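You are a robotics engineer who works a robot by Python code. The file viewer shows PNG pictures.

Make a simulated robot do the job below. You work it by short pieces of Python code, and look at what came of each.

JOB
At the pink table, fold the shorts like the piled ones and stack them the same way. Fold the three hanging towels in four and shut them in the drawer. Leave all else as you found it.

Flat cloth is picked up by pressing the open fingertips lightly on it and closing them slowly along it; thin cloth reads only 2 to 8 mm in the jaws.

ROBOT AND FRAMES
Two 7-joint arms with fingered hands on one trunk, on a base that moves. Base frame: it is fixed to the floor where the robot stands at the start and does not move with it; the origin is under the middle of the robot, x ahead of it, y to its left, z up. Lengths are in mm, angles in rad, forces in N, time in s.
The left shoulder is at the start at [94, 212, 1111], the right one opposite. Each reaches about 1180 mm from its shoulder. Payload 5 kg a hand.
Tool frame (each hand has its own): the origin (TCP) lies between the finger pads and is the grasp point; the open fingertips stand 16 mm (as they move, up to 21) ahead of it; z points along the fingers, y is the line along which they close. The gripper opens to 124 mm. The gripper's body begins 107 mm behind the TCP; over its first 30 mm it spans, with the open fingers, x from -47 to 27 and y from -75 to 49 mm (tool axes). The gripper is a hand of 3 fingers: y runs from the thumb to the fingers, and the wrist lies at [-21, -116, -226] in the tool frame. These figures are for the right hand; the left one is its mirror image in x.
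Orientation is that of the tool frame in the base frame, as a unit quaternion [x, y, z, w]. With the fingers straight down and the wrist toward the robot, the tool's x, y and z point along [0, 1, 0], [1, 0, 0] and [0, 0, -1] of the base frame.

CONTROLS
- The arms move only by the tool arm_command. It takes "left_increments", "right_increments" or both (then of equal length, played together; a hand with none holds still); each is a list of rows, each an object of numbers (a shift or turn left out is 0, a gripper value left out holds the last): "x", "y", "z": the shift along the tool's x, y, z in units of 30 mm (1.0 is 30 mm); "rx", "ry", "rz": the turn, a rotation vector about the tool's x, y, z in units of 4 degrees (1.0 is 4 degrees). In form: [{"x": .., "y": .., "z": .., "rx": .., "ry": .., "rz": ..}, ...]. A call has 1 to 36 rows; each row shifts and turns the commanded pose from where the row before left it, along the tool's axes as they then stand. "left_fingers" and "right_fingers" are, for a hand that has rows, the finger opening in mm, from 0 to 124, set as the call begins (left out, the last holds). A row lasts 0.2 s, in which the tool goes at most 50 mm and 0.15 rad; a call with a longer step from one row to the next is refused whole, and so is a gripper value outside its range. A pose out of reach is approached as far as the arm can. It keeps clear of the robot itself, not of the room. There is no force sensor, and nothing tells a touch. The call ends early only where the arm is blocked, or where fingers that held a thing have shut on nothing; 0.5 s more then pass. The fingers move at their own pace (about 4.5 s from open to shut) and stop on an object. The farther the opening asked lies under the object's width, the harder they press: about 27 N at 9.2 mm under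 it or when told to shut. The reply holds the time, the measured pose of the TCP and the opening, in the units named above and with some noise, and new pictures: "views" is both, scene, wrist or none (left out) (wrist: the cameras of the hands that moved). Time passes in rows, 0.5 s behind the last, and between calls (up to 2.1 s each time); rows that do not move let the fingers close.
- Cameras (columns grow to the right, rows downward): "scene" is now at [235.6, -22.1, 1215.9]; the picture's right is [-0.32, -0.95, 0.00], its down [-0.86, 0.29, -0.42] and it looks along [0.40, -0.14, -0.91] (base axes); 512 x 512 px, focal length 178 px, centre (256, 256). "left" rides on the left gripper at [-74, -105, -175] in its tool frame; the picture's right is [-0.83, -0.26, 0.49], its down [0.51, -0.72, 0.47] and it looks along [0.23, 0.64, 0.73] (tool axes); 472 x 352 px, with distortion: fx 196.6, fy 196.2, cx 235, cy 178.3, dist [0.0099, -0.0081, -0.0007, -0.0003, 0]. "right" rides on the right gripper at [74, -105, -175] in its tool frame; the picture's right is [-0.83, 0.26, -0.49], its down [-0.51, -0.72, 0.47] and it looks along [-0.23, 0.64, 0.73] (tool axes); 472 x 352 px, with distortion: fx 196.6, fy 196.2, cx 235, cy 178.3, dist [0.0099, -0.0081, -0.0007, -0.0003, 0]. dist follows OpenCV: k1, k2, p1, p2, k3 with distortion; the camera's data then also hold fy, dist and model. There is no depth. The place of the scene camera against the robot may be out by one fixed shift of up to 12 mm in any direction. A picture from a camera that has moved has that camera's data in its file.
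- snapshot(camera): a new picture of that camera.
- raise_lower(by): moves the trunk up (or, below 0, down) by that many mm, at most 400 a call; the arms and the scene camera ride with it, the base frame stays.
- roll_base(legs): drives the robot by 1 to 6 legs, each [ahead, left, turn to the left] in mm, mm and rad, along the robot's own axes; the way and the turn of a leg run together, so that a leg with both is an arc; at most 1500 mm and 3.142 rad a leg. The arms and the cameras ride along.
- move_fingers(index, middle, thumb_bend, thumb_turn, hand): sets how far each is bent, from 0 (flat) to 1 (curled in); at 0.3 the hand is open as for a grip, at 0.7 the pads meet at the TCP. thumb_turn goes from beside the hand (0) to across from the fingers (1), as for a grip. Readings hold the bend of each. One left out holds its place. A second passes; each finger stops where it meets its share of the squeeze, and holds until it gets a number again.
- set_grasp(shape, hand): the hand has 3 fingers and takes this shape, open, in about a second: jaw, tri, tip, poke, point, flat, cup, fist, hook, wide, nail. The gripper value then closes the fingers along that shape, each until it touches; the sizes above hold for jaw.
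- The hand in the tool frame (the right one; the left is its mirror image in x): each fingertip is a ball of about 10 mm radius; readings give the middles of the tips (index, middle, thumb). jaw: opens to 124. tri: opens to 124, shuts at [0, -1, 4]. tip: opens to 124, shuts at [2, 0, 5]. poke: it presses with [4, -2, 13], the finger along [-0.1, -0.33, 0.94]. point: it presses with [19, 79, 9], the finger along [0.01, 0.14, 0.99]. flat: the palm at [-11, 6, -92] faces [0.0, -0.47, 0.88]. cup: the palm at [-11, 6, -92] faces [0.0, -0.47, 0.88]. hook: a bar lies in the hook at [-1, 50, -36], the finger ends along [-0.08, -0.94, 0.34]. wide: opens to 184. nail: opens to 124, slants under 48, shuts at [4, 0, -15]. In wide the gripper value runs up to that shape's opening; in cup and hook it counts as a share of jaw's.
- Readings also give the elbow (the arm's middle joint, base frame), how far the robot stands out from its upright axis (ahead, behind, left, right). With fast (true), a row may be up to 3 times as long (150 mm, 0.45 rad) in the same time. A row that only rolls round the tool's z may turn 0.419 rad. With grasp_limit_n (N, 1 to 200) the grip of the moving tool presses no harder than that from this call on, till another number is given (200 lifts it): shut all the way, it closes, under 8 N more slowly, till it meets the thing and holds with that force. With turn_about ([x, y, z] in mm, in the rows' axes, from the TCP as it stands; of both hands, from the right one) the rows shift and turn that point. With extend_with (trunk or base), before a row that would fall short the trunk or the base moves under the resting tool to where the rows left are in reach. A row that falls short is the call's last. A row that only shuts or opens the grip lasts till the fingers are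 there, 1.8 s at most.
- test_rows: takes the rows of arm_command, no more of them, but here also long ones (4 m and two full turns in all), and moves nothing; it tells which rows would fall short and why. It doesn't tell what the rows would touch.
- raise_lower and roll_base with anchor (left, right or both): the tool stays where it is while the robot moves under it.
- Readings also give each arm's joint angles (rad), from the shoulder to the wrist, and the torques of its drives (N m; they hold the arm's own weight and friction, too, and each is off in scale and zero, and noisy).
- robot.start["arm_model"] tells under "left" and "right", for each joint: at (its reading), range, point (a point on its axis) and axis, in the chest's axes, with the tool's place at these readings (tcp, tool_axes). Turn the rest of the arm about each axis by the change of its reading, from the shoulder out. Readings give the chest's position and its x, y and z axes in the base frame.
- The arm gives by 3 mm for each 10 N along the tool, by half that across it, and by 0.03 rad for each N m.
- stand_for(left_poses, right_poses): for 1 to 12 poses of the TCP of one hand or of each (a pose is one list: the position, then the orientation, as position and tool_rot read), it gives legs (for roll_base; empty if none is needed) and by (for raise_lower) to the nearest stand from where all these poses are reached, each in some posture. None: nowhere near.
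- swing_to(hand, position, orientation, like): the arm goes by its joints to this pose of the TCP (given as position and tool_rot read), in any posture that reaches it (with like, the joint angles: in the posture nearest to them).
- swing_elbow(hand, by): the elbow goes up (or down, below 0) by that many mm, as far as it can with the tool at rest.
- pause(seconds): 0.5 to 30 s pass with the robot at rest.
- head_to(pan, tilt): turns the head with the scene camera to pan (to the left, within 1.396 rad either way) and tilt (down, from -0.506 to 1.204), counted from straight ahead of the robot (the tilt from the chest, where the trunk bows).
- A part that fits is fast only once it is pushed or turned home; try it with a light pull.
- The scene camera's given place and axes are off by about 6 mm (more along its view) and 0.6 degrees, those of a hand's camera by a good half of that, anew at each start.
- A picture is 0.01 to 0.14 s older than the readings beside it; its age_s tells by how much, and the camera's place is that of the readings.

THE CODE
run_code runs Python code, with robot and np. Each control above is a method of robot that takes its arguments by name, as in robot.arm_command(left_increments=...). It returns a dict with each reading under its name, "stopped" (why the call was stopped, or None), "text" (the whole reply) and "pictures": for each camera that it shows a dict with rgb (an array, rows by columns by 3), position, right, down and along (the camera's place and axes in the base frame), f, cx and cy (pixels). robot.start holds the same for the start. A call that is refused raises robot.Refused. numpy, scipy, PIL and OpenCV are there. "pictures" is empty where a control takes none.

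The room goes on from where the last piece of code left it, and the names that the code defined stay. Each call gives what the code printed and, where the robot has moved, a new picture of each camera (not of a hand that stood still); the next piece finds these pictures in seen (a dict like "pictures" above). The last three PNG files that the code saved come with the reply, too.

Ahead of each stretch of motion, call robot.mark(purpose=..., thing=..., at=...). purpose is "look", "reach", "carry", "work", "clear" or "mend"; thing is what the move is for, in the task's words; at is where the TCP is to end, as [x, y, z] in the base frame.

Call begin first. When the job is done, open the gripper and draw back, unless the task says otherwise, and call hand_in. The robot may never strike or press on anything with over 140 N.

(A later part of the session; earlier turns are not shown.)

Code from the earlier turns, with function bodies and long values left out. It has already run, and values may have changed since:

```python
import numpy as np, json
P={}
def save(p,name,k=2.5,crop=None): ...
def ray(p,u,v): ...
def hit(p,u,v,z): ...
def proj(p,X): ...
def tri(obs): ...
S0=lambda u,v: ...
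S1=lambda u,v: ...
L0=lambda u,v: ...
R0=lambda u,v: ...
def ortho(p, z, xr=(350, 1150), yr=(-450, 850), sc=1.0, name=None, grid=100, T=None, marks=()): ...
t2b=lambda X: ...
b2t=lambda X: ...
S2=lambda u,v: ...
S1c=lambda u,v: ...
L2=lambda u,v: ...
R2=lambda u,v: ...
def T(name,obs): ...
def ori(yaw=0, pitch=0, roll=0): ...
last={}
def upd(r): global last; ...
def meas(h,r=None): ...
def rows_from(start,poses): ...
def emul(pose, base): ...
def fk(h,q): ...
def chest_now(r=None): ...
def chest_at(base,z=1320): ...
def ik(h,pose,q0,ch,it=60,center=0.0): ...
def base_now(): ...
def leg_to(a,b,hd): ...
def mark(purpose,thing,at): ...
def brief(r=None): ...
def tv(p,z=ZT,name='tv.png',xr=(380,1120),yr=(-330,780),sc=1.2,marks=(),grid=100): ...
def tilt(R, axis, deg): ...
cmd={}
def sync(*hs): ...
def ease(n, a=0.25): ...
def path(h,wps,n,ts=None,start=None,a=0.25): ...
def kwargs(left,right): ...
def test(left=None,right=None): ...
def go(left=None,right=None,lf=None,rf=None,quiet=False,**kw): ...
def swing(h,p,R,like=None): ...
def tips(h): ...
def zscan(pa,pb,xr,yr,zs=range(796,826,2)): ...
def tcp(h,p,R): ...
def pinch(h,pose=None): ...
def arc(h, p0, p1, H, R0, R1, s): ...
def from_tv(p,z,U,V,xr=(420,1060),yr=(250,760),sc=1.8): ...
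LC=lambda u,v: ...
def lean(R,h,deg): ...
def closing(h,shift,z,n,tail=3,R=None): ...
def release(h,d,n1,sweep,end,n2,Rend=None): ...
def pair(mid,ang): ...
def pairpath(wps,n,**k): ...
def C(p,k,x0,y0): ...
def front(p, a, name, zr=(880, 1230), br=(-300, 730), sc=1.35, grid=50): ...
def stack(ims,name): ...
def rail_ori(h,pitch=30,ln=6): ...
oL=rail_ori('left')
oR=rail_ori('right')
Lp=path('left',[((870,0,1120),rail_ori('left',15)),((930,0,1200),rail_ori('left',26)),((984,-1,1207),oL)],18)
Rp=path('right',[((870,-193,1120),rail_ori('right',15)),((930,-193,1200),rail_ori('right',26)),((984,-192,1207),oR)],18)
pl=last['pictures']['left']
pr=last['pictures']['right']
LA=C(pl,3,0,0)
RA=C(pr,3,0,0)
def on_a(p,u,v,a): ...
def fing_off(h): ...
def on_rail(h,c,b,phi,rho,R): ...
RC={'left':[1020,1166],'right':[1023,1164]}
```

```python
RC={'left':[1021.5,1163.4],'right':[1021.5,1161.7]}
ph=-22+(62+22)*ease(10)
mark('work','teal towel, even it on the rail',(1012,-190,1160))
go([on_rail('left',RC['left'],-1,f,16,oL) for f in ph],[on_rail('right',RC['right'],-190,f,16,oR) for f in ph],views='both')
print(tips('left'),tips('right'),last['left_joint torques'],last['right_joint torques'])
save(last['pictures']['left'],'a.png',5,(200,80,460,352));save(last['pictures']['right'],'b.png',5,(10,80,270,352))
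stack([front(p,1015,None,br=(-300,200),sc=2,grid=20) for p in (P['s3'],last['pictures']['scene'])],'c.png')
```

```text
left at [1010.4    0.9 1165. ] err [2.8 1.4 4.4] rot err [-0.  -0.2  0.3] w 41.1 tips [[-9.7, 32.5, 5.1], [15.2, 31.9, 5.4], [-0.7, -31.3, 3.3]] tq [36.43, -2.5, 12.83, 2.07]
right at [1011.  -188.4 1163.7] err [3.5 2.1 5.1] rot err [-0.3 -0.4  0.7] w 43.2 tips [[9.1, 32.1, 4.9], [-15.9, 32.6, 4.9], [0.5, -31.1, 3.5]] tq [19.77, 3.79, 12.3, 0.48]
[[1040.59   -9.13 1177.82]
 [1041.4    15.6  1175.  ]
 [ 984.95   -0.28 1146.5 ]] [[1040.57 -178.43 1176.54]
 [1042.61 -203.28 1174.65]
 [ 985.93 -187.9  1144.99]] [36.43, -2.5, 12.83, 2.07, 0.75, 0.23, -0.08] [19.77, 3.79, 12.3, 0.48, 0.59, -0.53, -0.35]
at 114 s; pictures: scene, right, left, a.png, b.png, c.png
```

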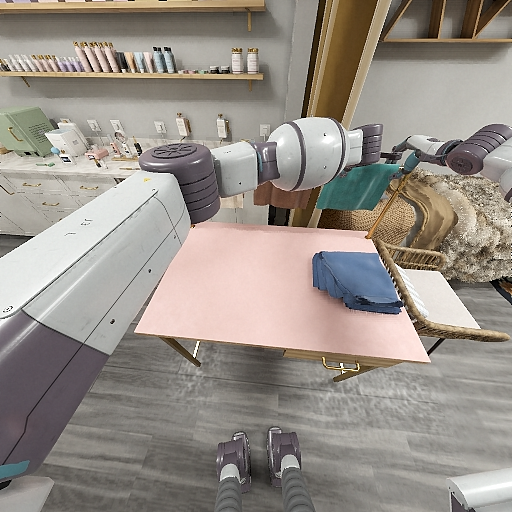

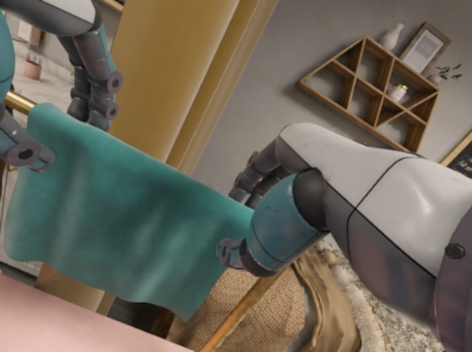

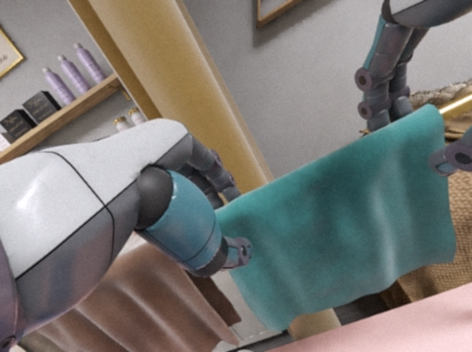

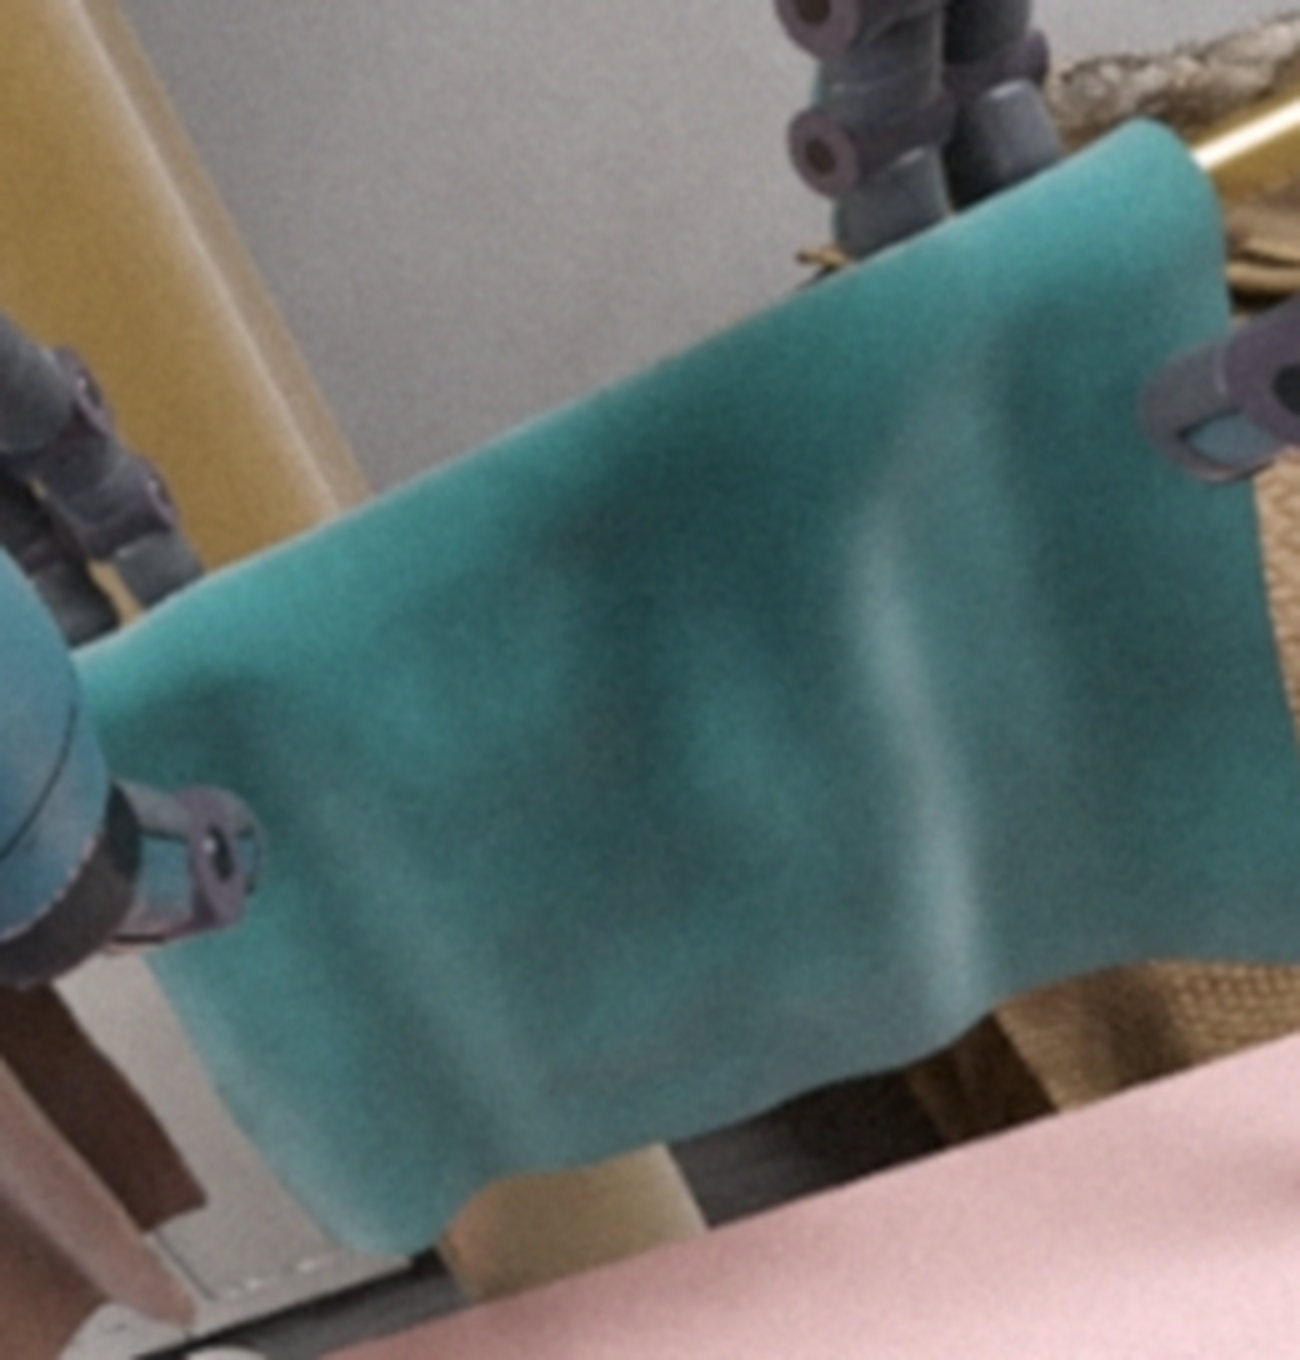

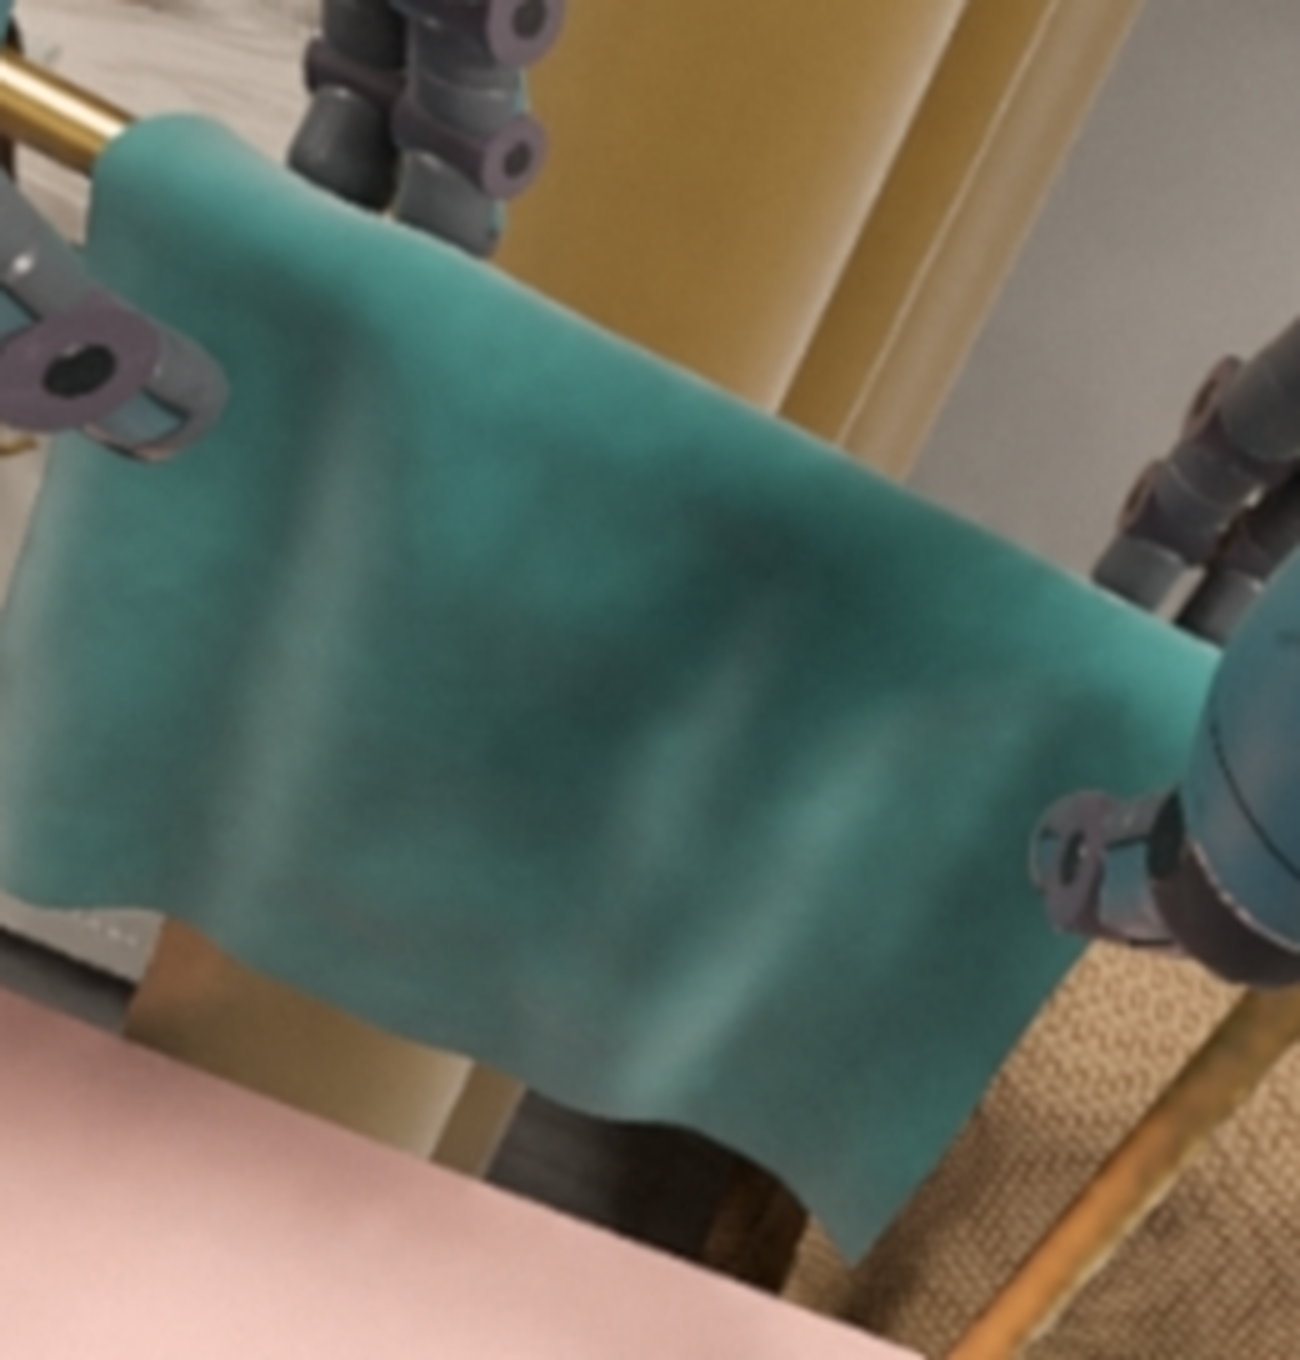

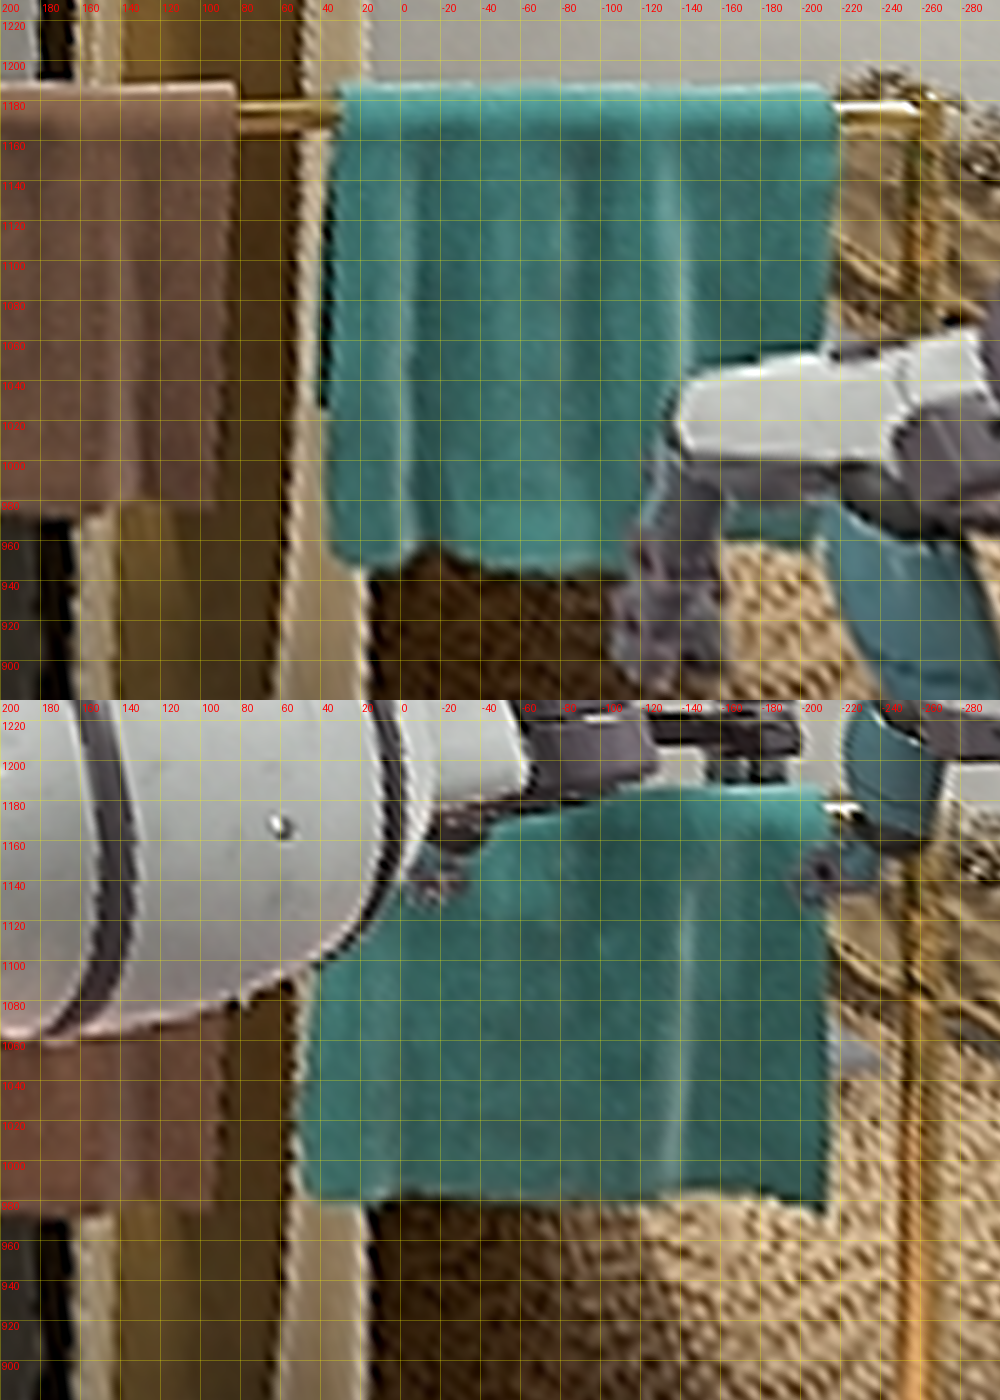

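```python
mark('reach','teal towel',(1024,-190,1164))
Lp=path('left',[((1024,0,1164.5),oL)],5,a=0.05);Rp=path('right',[((1024,-189,1164),oR)],5,a=0.05)
go(Lp+[Lp[-1]]*3,Rp+[Rp[-1]]*3,lf=0,rf=0,grasp_limit_n=8,views='wrist')
print(tips('left'),tips('right'),last['left_joint torques'],last['right_joint torques'])
save(last['pictures']['left'],'a.png',5,(200,60,472,352));save(last['pictures']['right'],'b.png',5,(0,60,270,352))
```

```text
left at [1024.7   -1.3 1167.1] err [ 0.7 -1.3  2.6] rot err [-0.1  0.1  0.3] w 15.0 tips [[-8.9, 19.3, 6.4], [17.2, 21.7, 5.9], [0.5, -20.9, 4.4]] tq [43.53, 0.18, 15.21, -0.32]
right at [1025.8 -187.8 1165.2] err [1.8 1.2 1.2] rot err [-0.3  0.1  0.5] w 24.8 tips [[9.0, 24.0, 4.2], [-15.8, 25.7, 4.2], [0.5, -20.3, 4.1]] tq [29.14, 2.29, 19.75, -0.86]
[[1044.15  -10.7  1172.04]
 [1047.22   15.32 1171.25]
 [1008.76   -1.33 1152.84]] [[1048.15 -178.16 1174.32]
 [1051.15 -202.8  1173.03]
 [1010.23 -187.07 1151.58]] [43.53, 0.18, 15.21, -0.32, -0.97, 0.32, -0.04] [29.14, 2.29, 19.75, -0.86, -0.5, 1.45, -0.18]
at 117 s; pictures: scene, right, left, a.png, b.png
```

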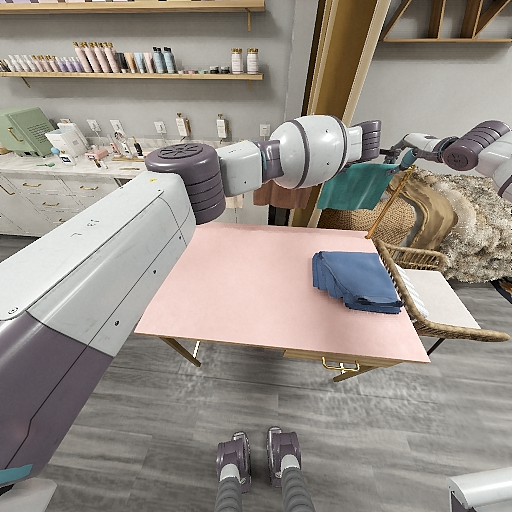

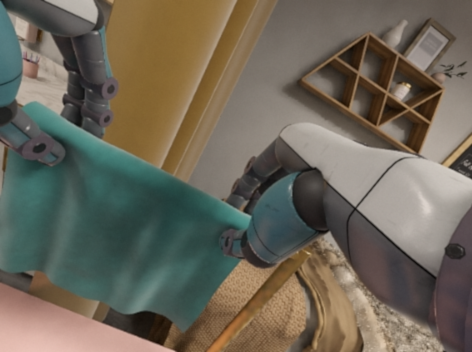

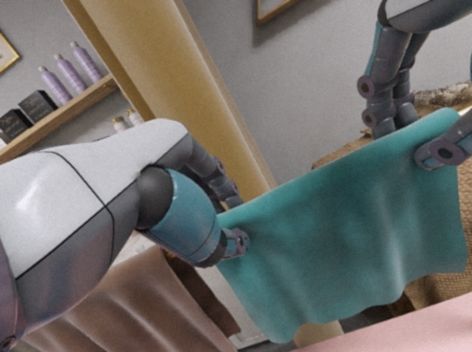

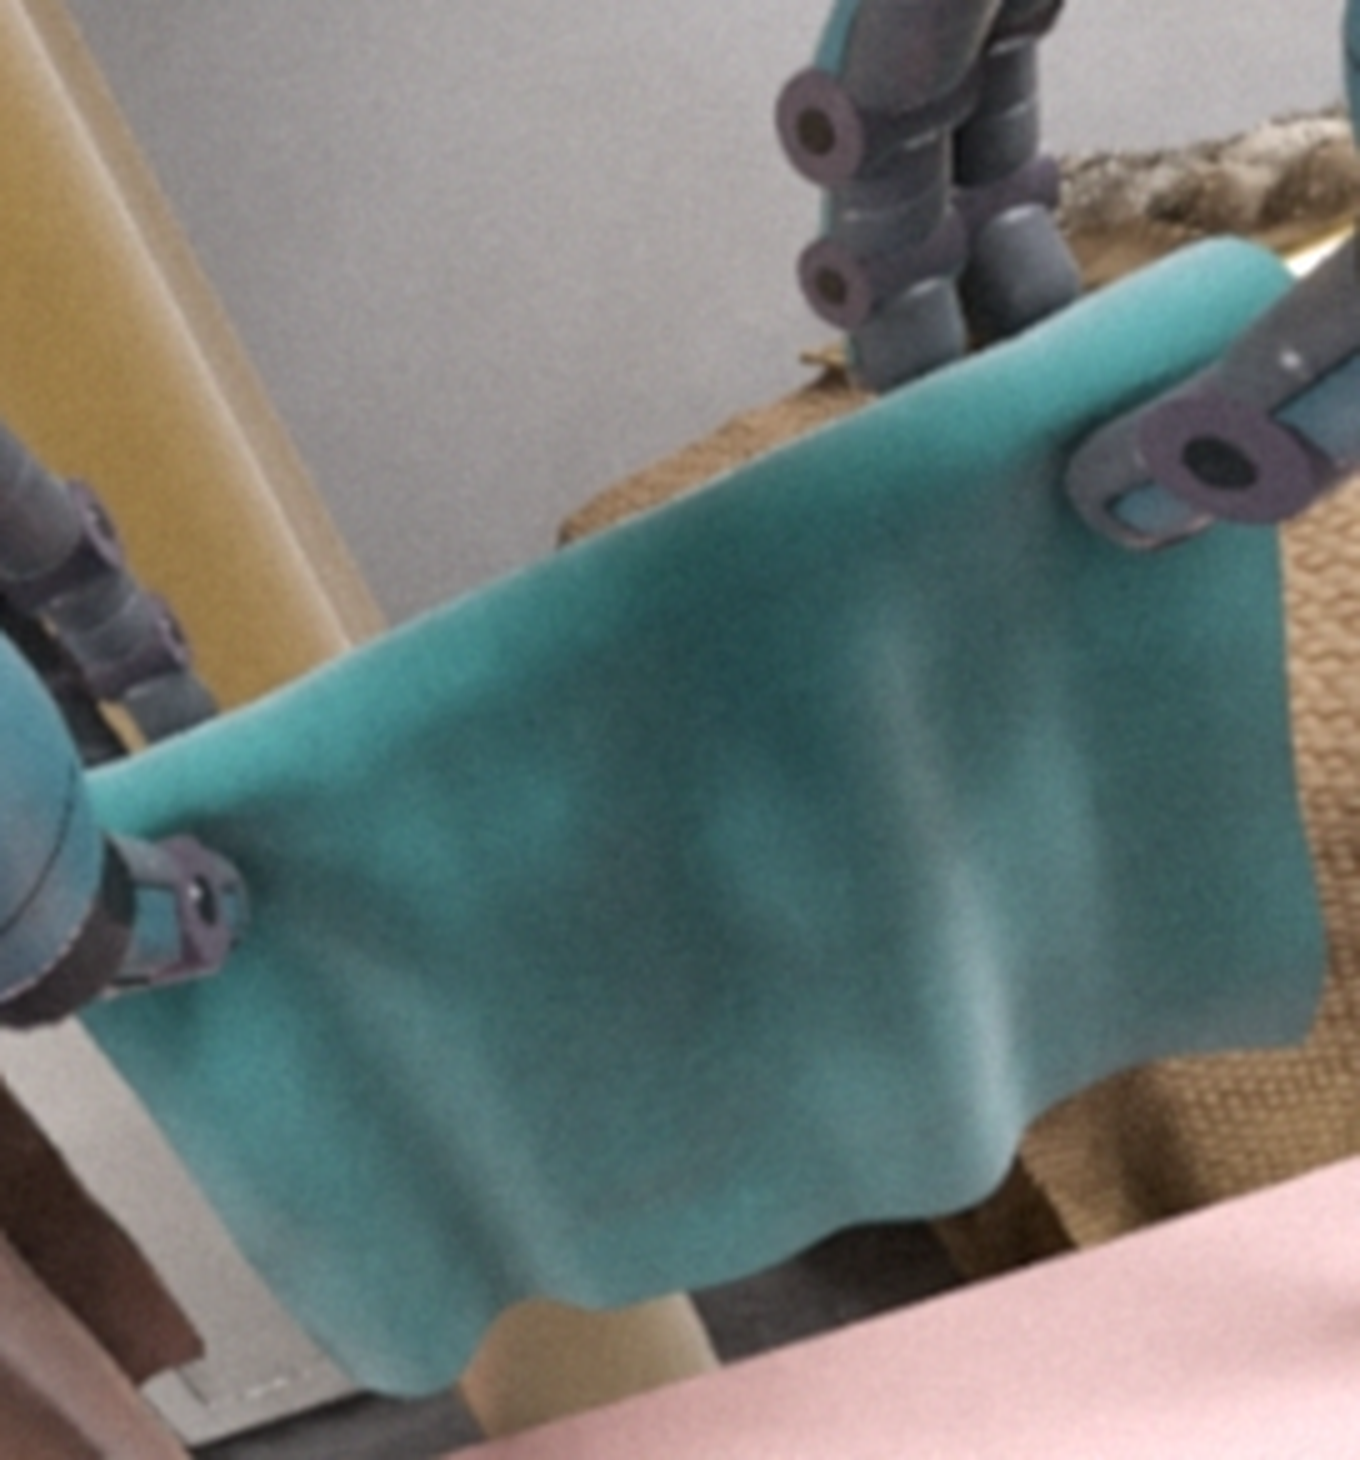

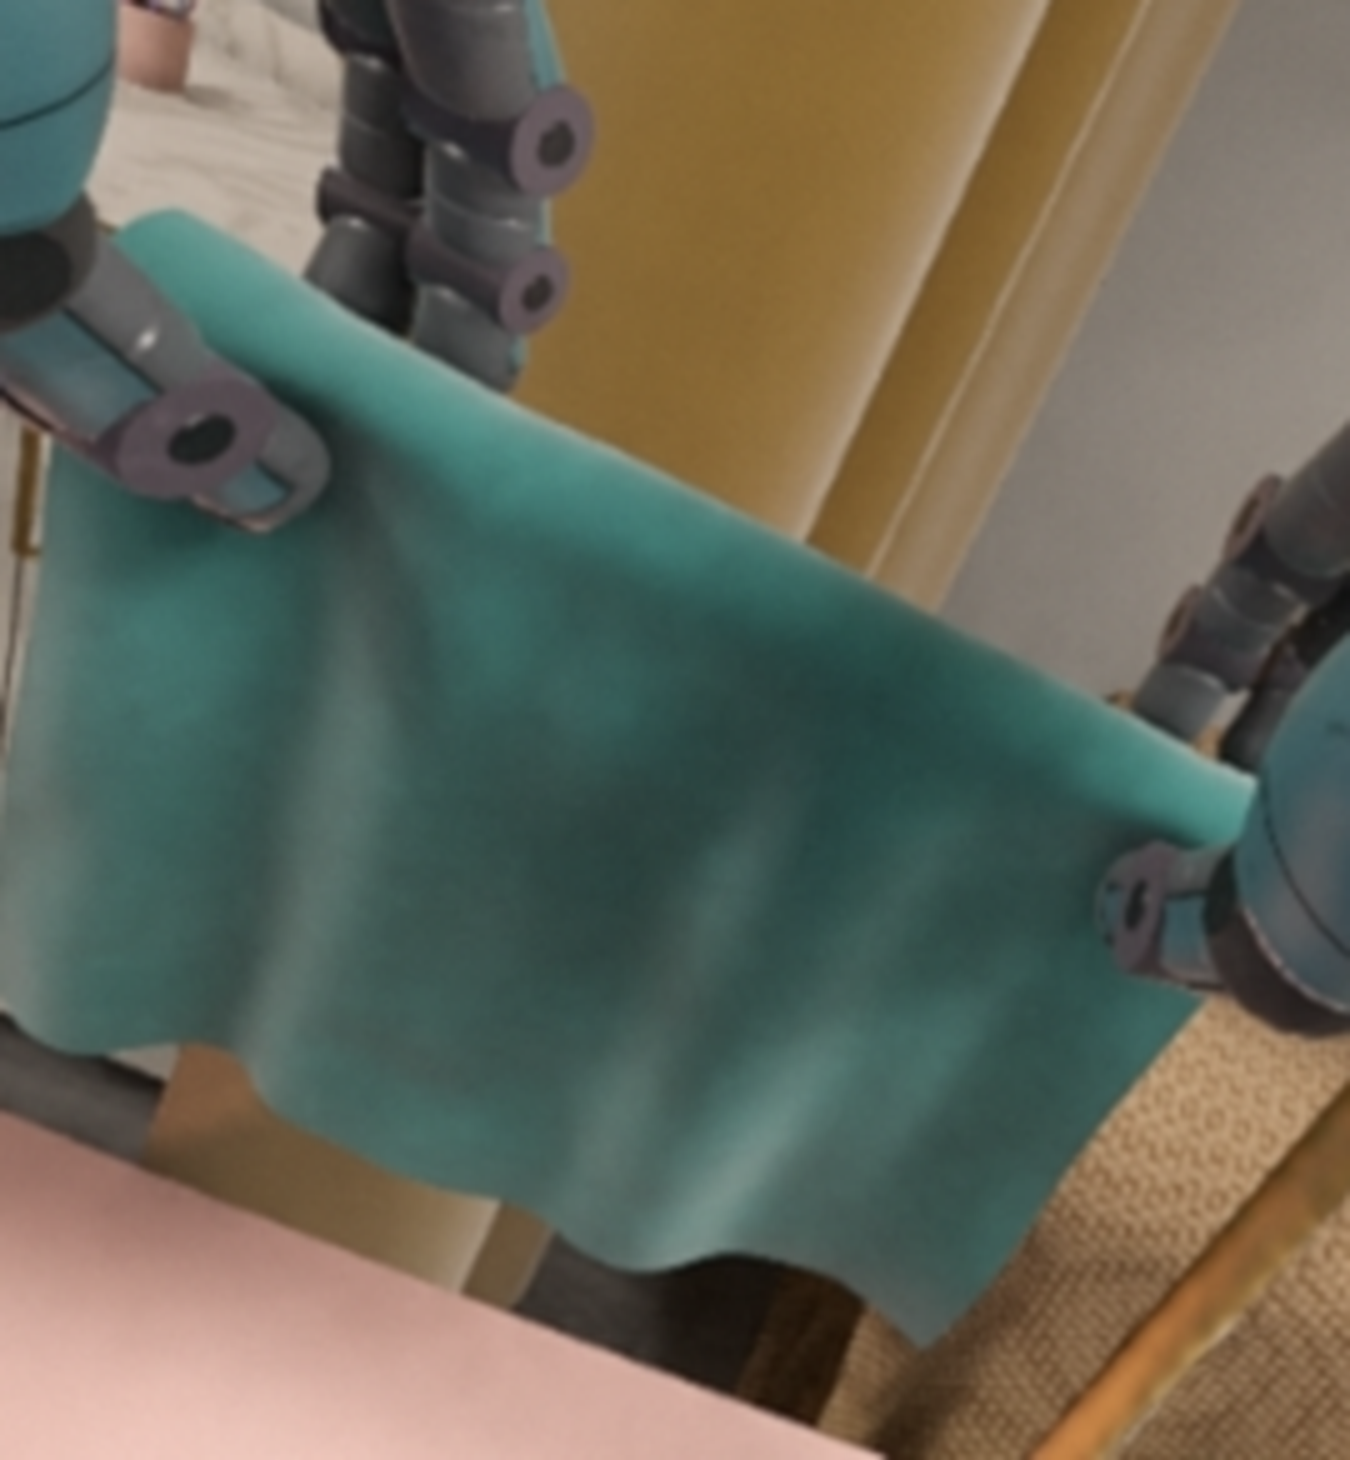

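```python
mark('carry','teal towel',(1010,-190,1190))
back=np.array([-0.5,0,0.866])
def offrail(h,n=18,d=27):
    p,R=cmd[h];s=np.linspace(0,1,n+1)[1:];s=np.interp(s,[0,0.25,0.9,1],[0,0.36,0.88,1])
    return [(p+back*d*x,R) for x in s]
try: go(offrail('left'),offrail('right'),lf=0,rf=0,views='wrist')
except RuntimeError: pass
print(tips('left'),tips('right'))
save(last['pictures']['left'],'a.png',5,(200,60,472,352));save(last['pictures']['right'],'b.png',5,(0,60,270,352))
```

```text
left at [1011.2   -0.8 1188.9] err [ 0.7 -0.8  1. ] rot err [-0.   0.2  0.3] w 10.9 tips [[-8.2, 11.6, 3.8], [15.0, 13.7, 3.8], [-0.5, -11.3, 1.9]] tq [44.95, 0.5, 15.89, 0.09]
right at [1013.  -188.8 1187.7] err [2.5 0.2 0.3] rot err [-0.2  0.1  0.5] w 10.2 tips [[7.8, 9.8, 4.3], [-15.4, 12.4, 4.2], [0.2, -14.6, 2.2]] tq [27.54, 1.8, 18.75, -0.94]
[[1022.72   -9.34 1192.14]
 [1025.64   13.75 1191.07]
 [1002.28   -1.59 1181.68]] [[1023.12 -180.51 1189.55]
 [1026.72 -203.57 1188.92]
 [1001.38 -188.51 1178.54]]
at 121 s; pictures: scene, right, left, a.png, b.png
```

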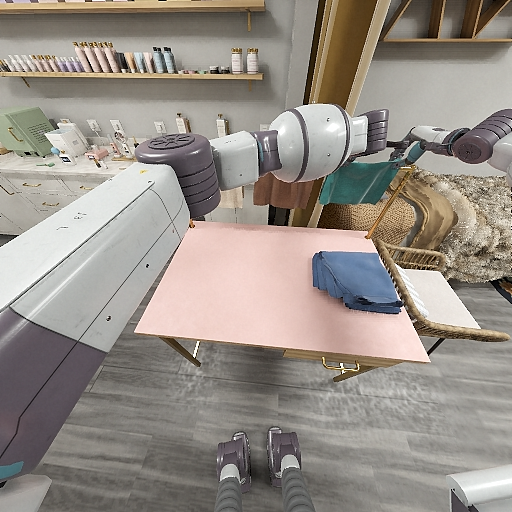

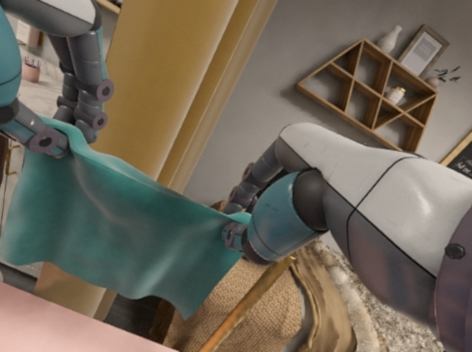

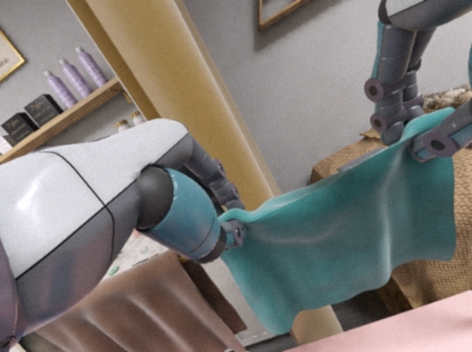

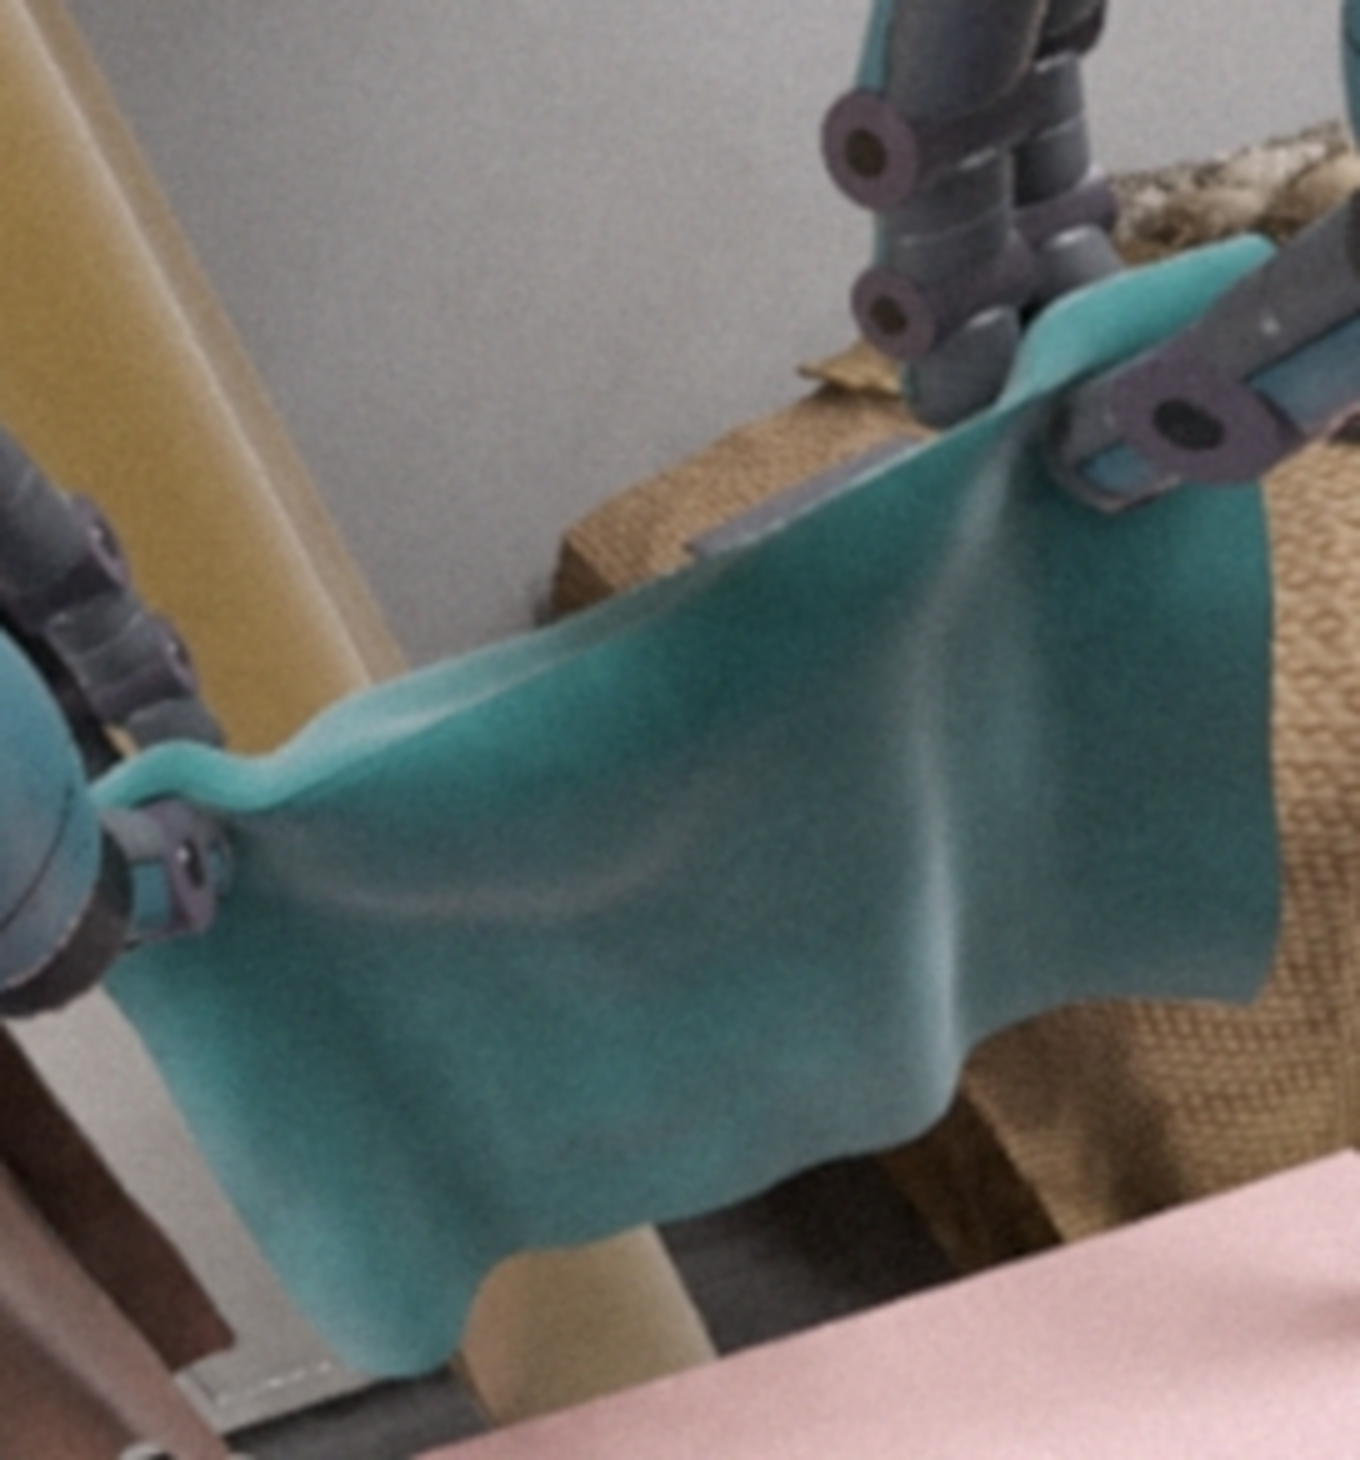

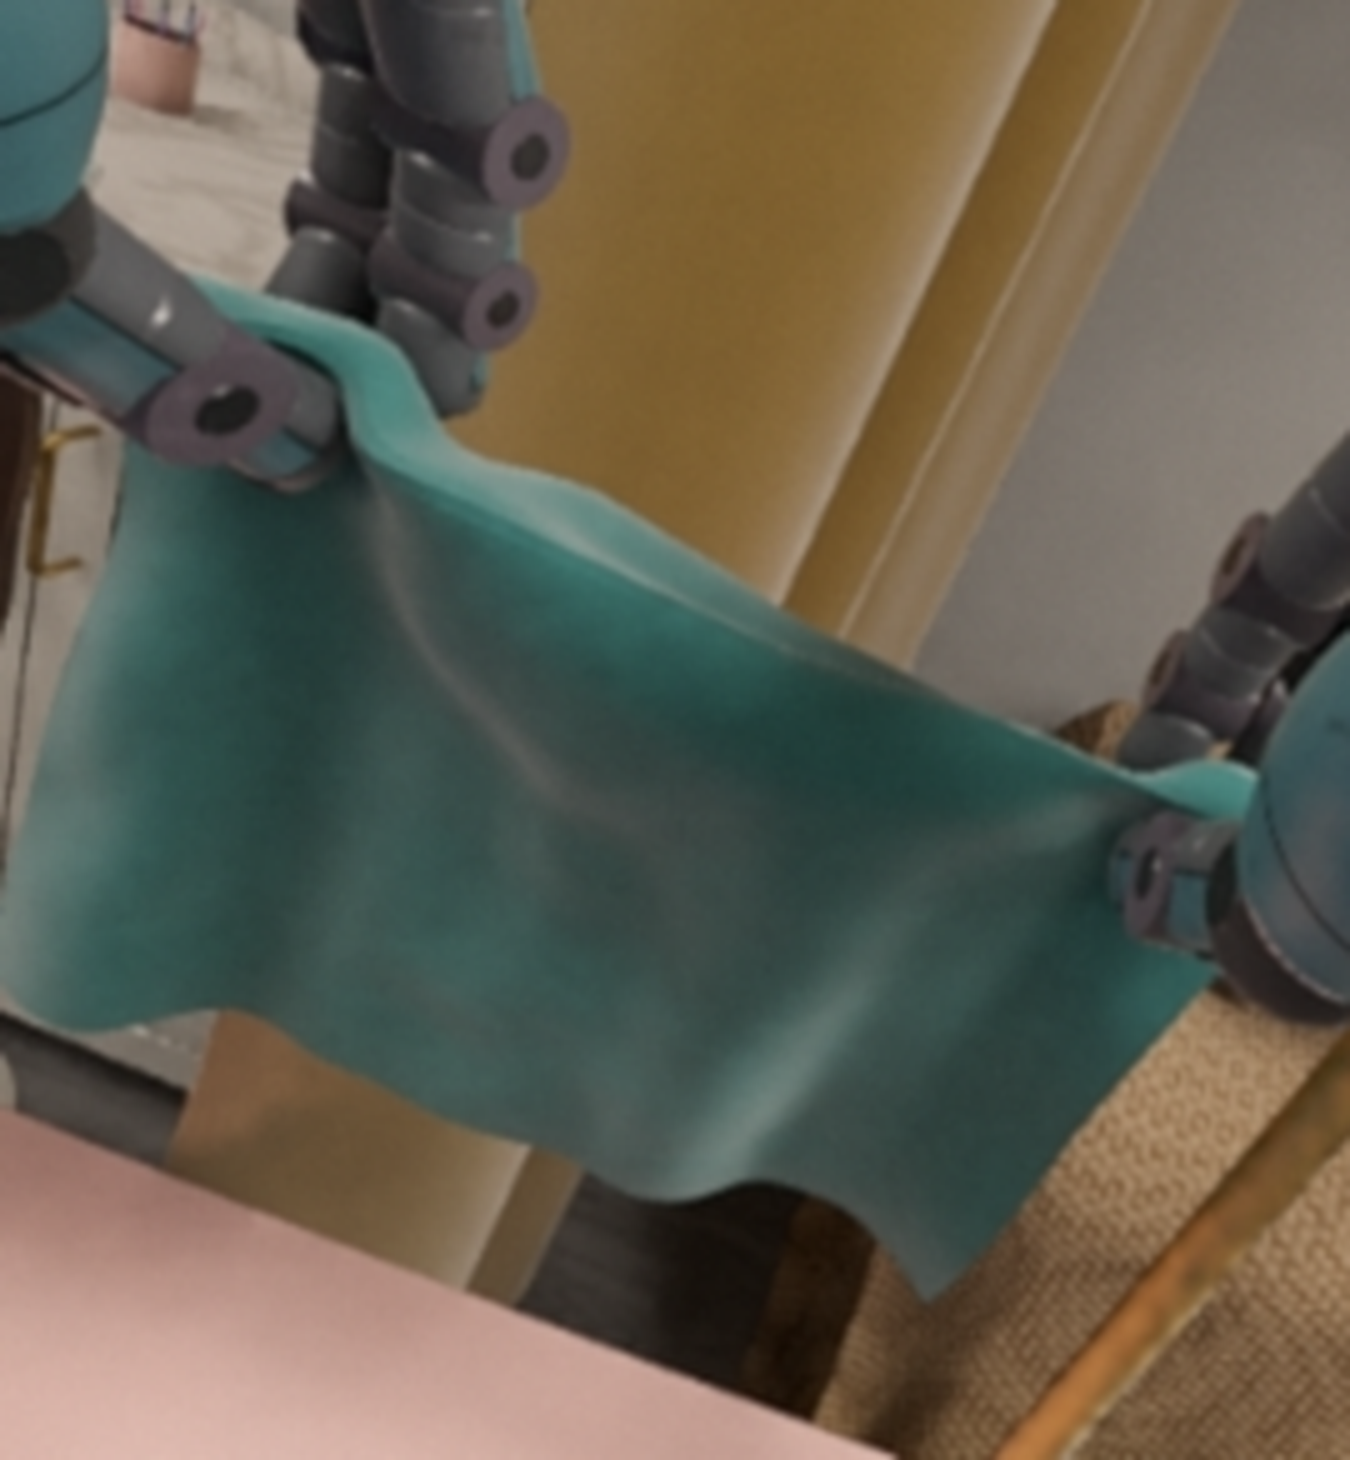

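```python
def two(wps,n,half=96.5,hold=0,**k):
    # wps: (mid point, pitch); both hands side by side
    st=(cmd['left'][0]+cmd['right'][0])/2
    pts=[st]+[np.asarray(w[0],float) for w in wps];d=[np.linalg.norm(pts[i+1]-pts[i]) for i in range(len(wps))];ts=np.r_[0,np.cumsum(d)]/sum(d)
    out=[]
    for h,sg in(('left',1),('right',-1)):
        out.append([cmd[h]]*hold+path(h,[(np.asarray(m,float)+[0,sg*half,0],rail_ori(h,pt)) for m,pt in wps],n,ts=ts,**k))
    return out
Lp,Rp=two([((965,-94,1275),30),((880,-80,1335),28),((800,60,1250),25),((800,225,1080),25)],32,hold=2)
if test(Lp,Rp):
    mark('carry','teal towel',(620,128,830))
    go(Lp,Rp,lf=0,rf=0,grasp_limit_n=200,views='both')
    save(last['pictures']['left'],'a.png',4,(150,60,472,352));save(last['pictures']['right'],'b.png',4,(0,60,320,352));save(last['pictures']['scene'],'c.png',6,(170,170,370,350))
```

```text
left_increments 34 max step 30.4 max turn 0.011
right_increments 34 max step 30.4 max turn 0.011
every row is in reach
left at [ 799.9  320.8 1081.6] err [-0.1 -0.7  1.6] rot err [-0.2  0.1  0.2] w 6.5 tips [[-9.6, 10.7, 4.1], [15.0, 11.9, 3.7], [0.4, -9.9, 2.1]] tq [36.62, 1.66, 17.36, -0.03]
right at [ 800.5  127.9 1080.5] err [ 0.5 -0.6  0.5] rot err [0.  0.1 0.2] w 3.1 tips [[11.1, 7.3, 4.6], [-15.0, 8.5, 3.3], [-0.5, -11.5, 2.1]] tq [27.12, 3.6, 14.75, 1.27]
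at 129 s; pictures: scene, right, left, a.png, b.png, c.png
```

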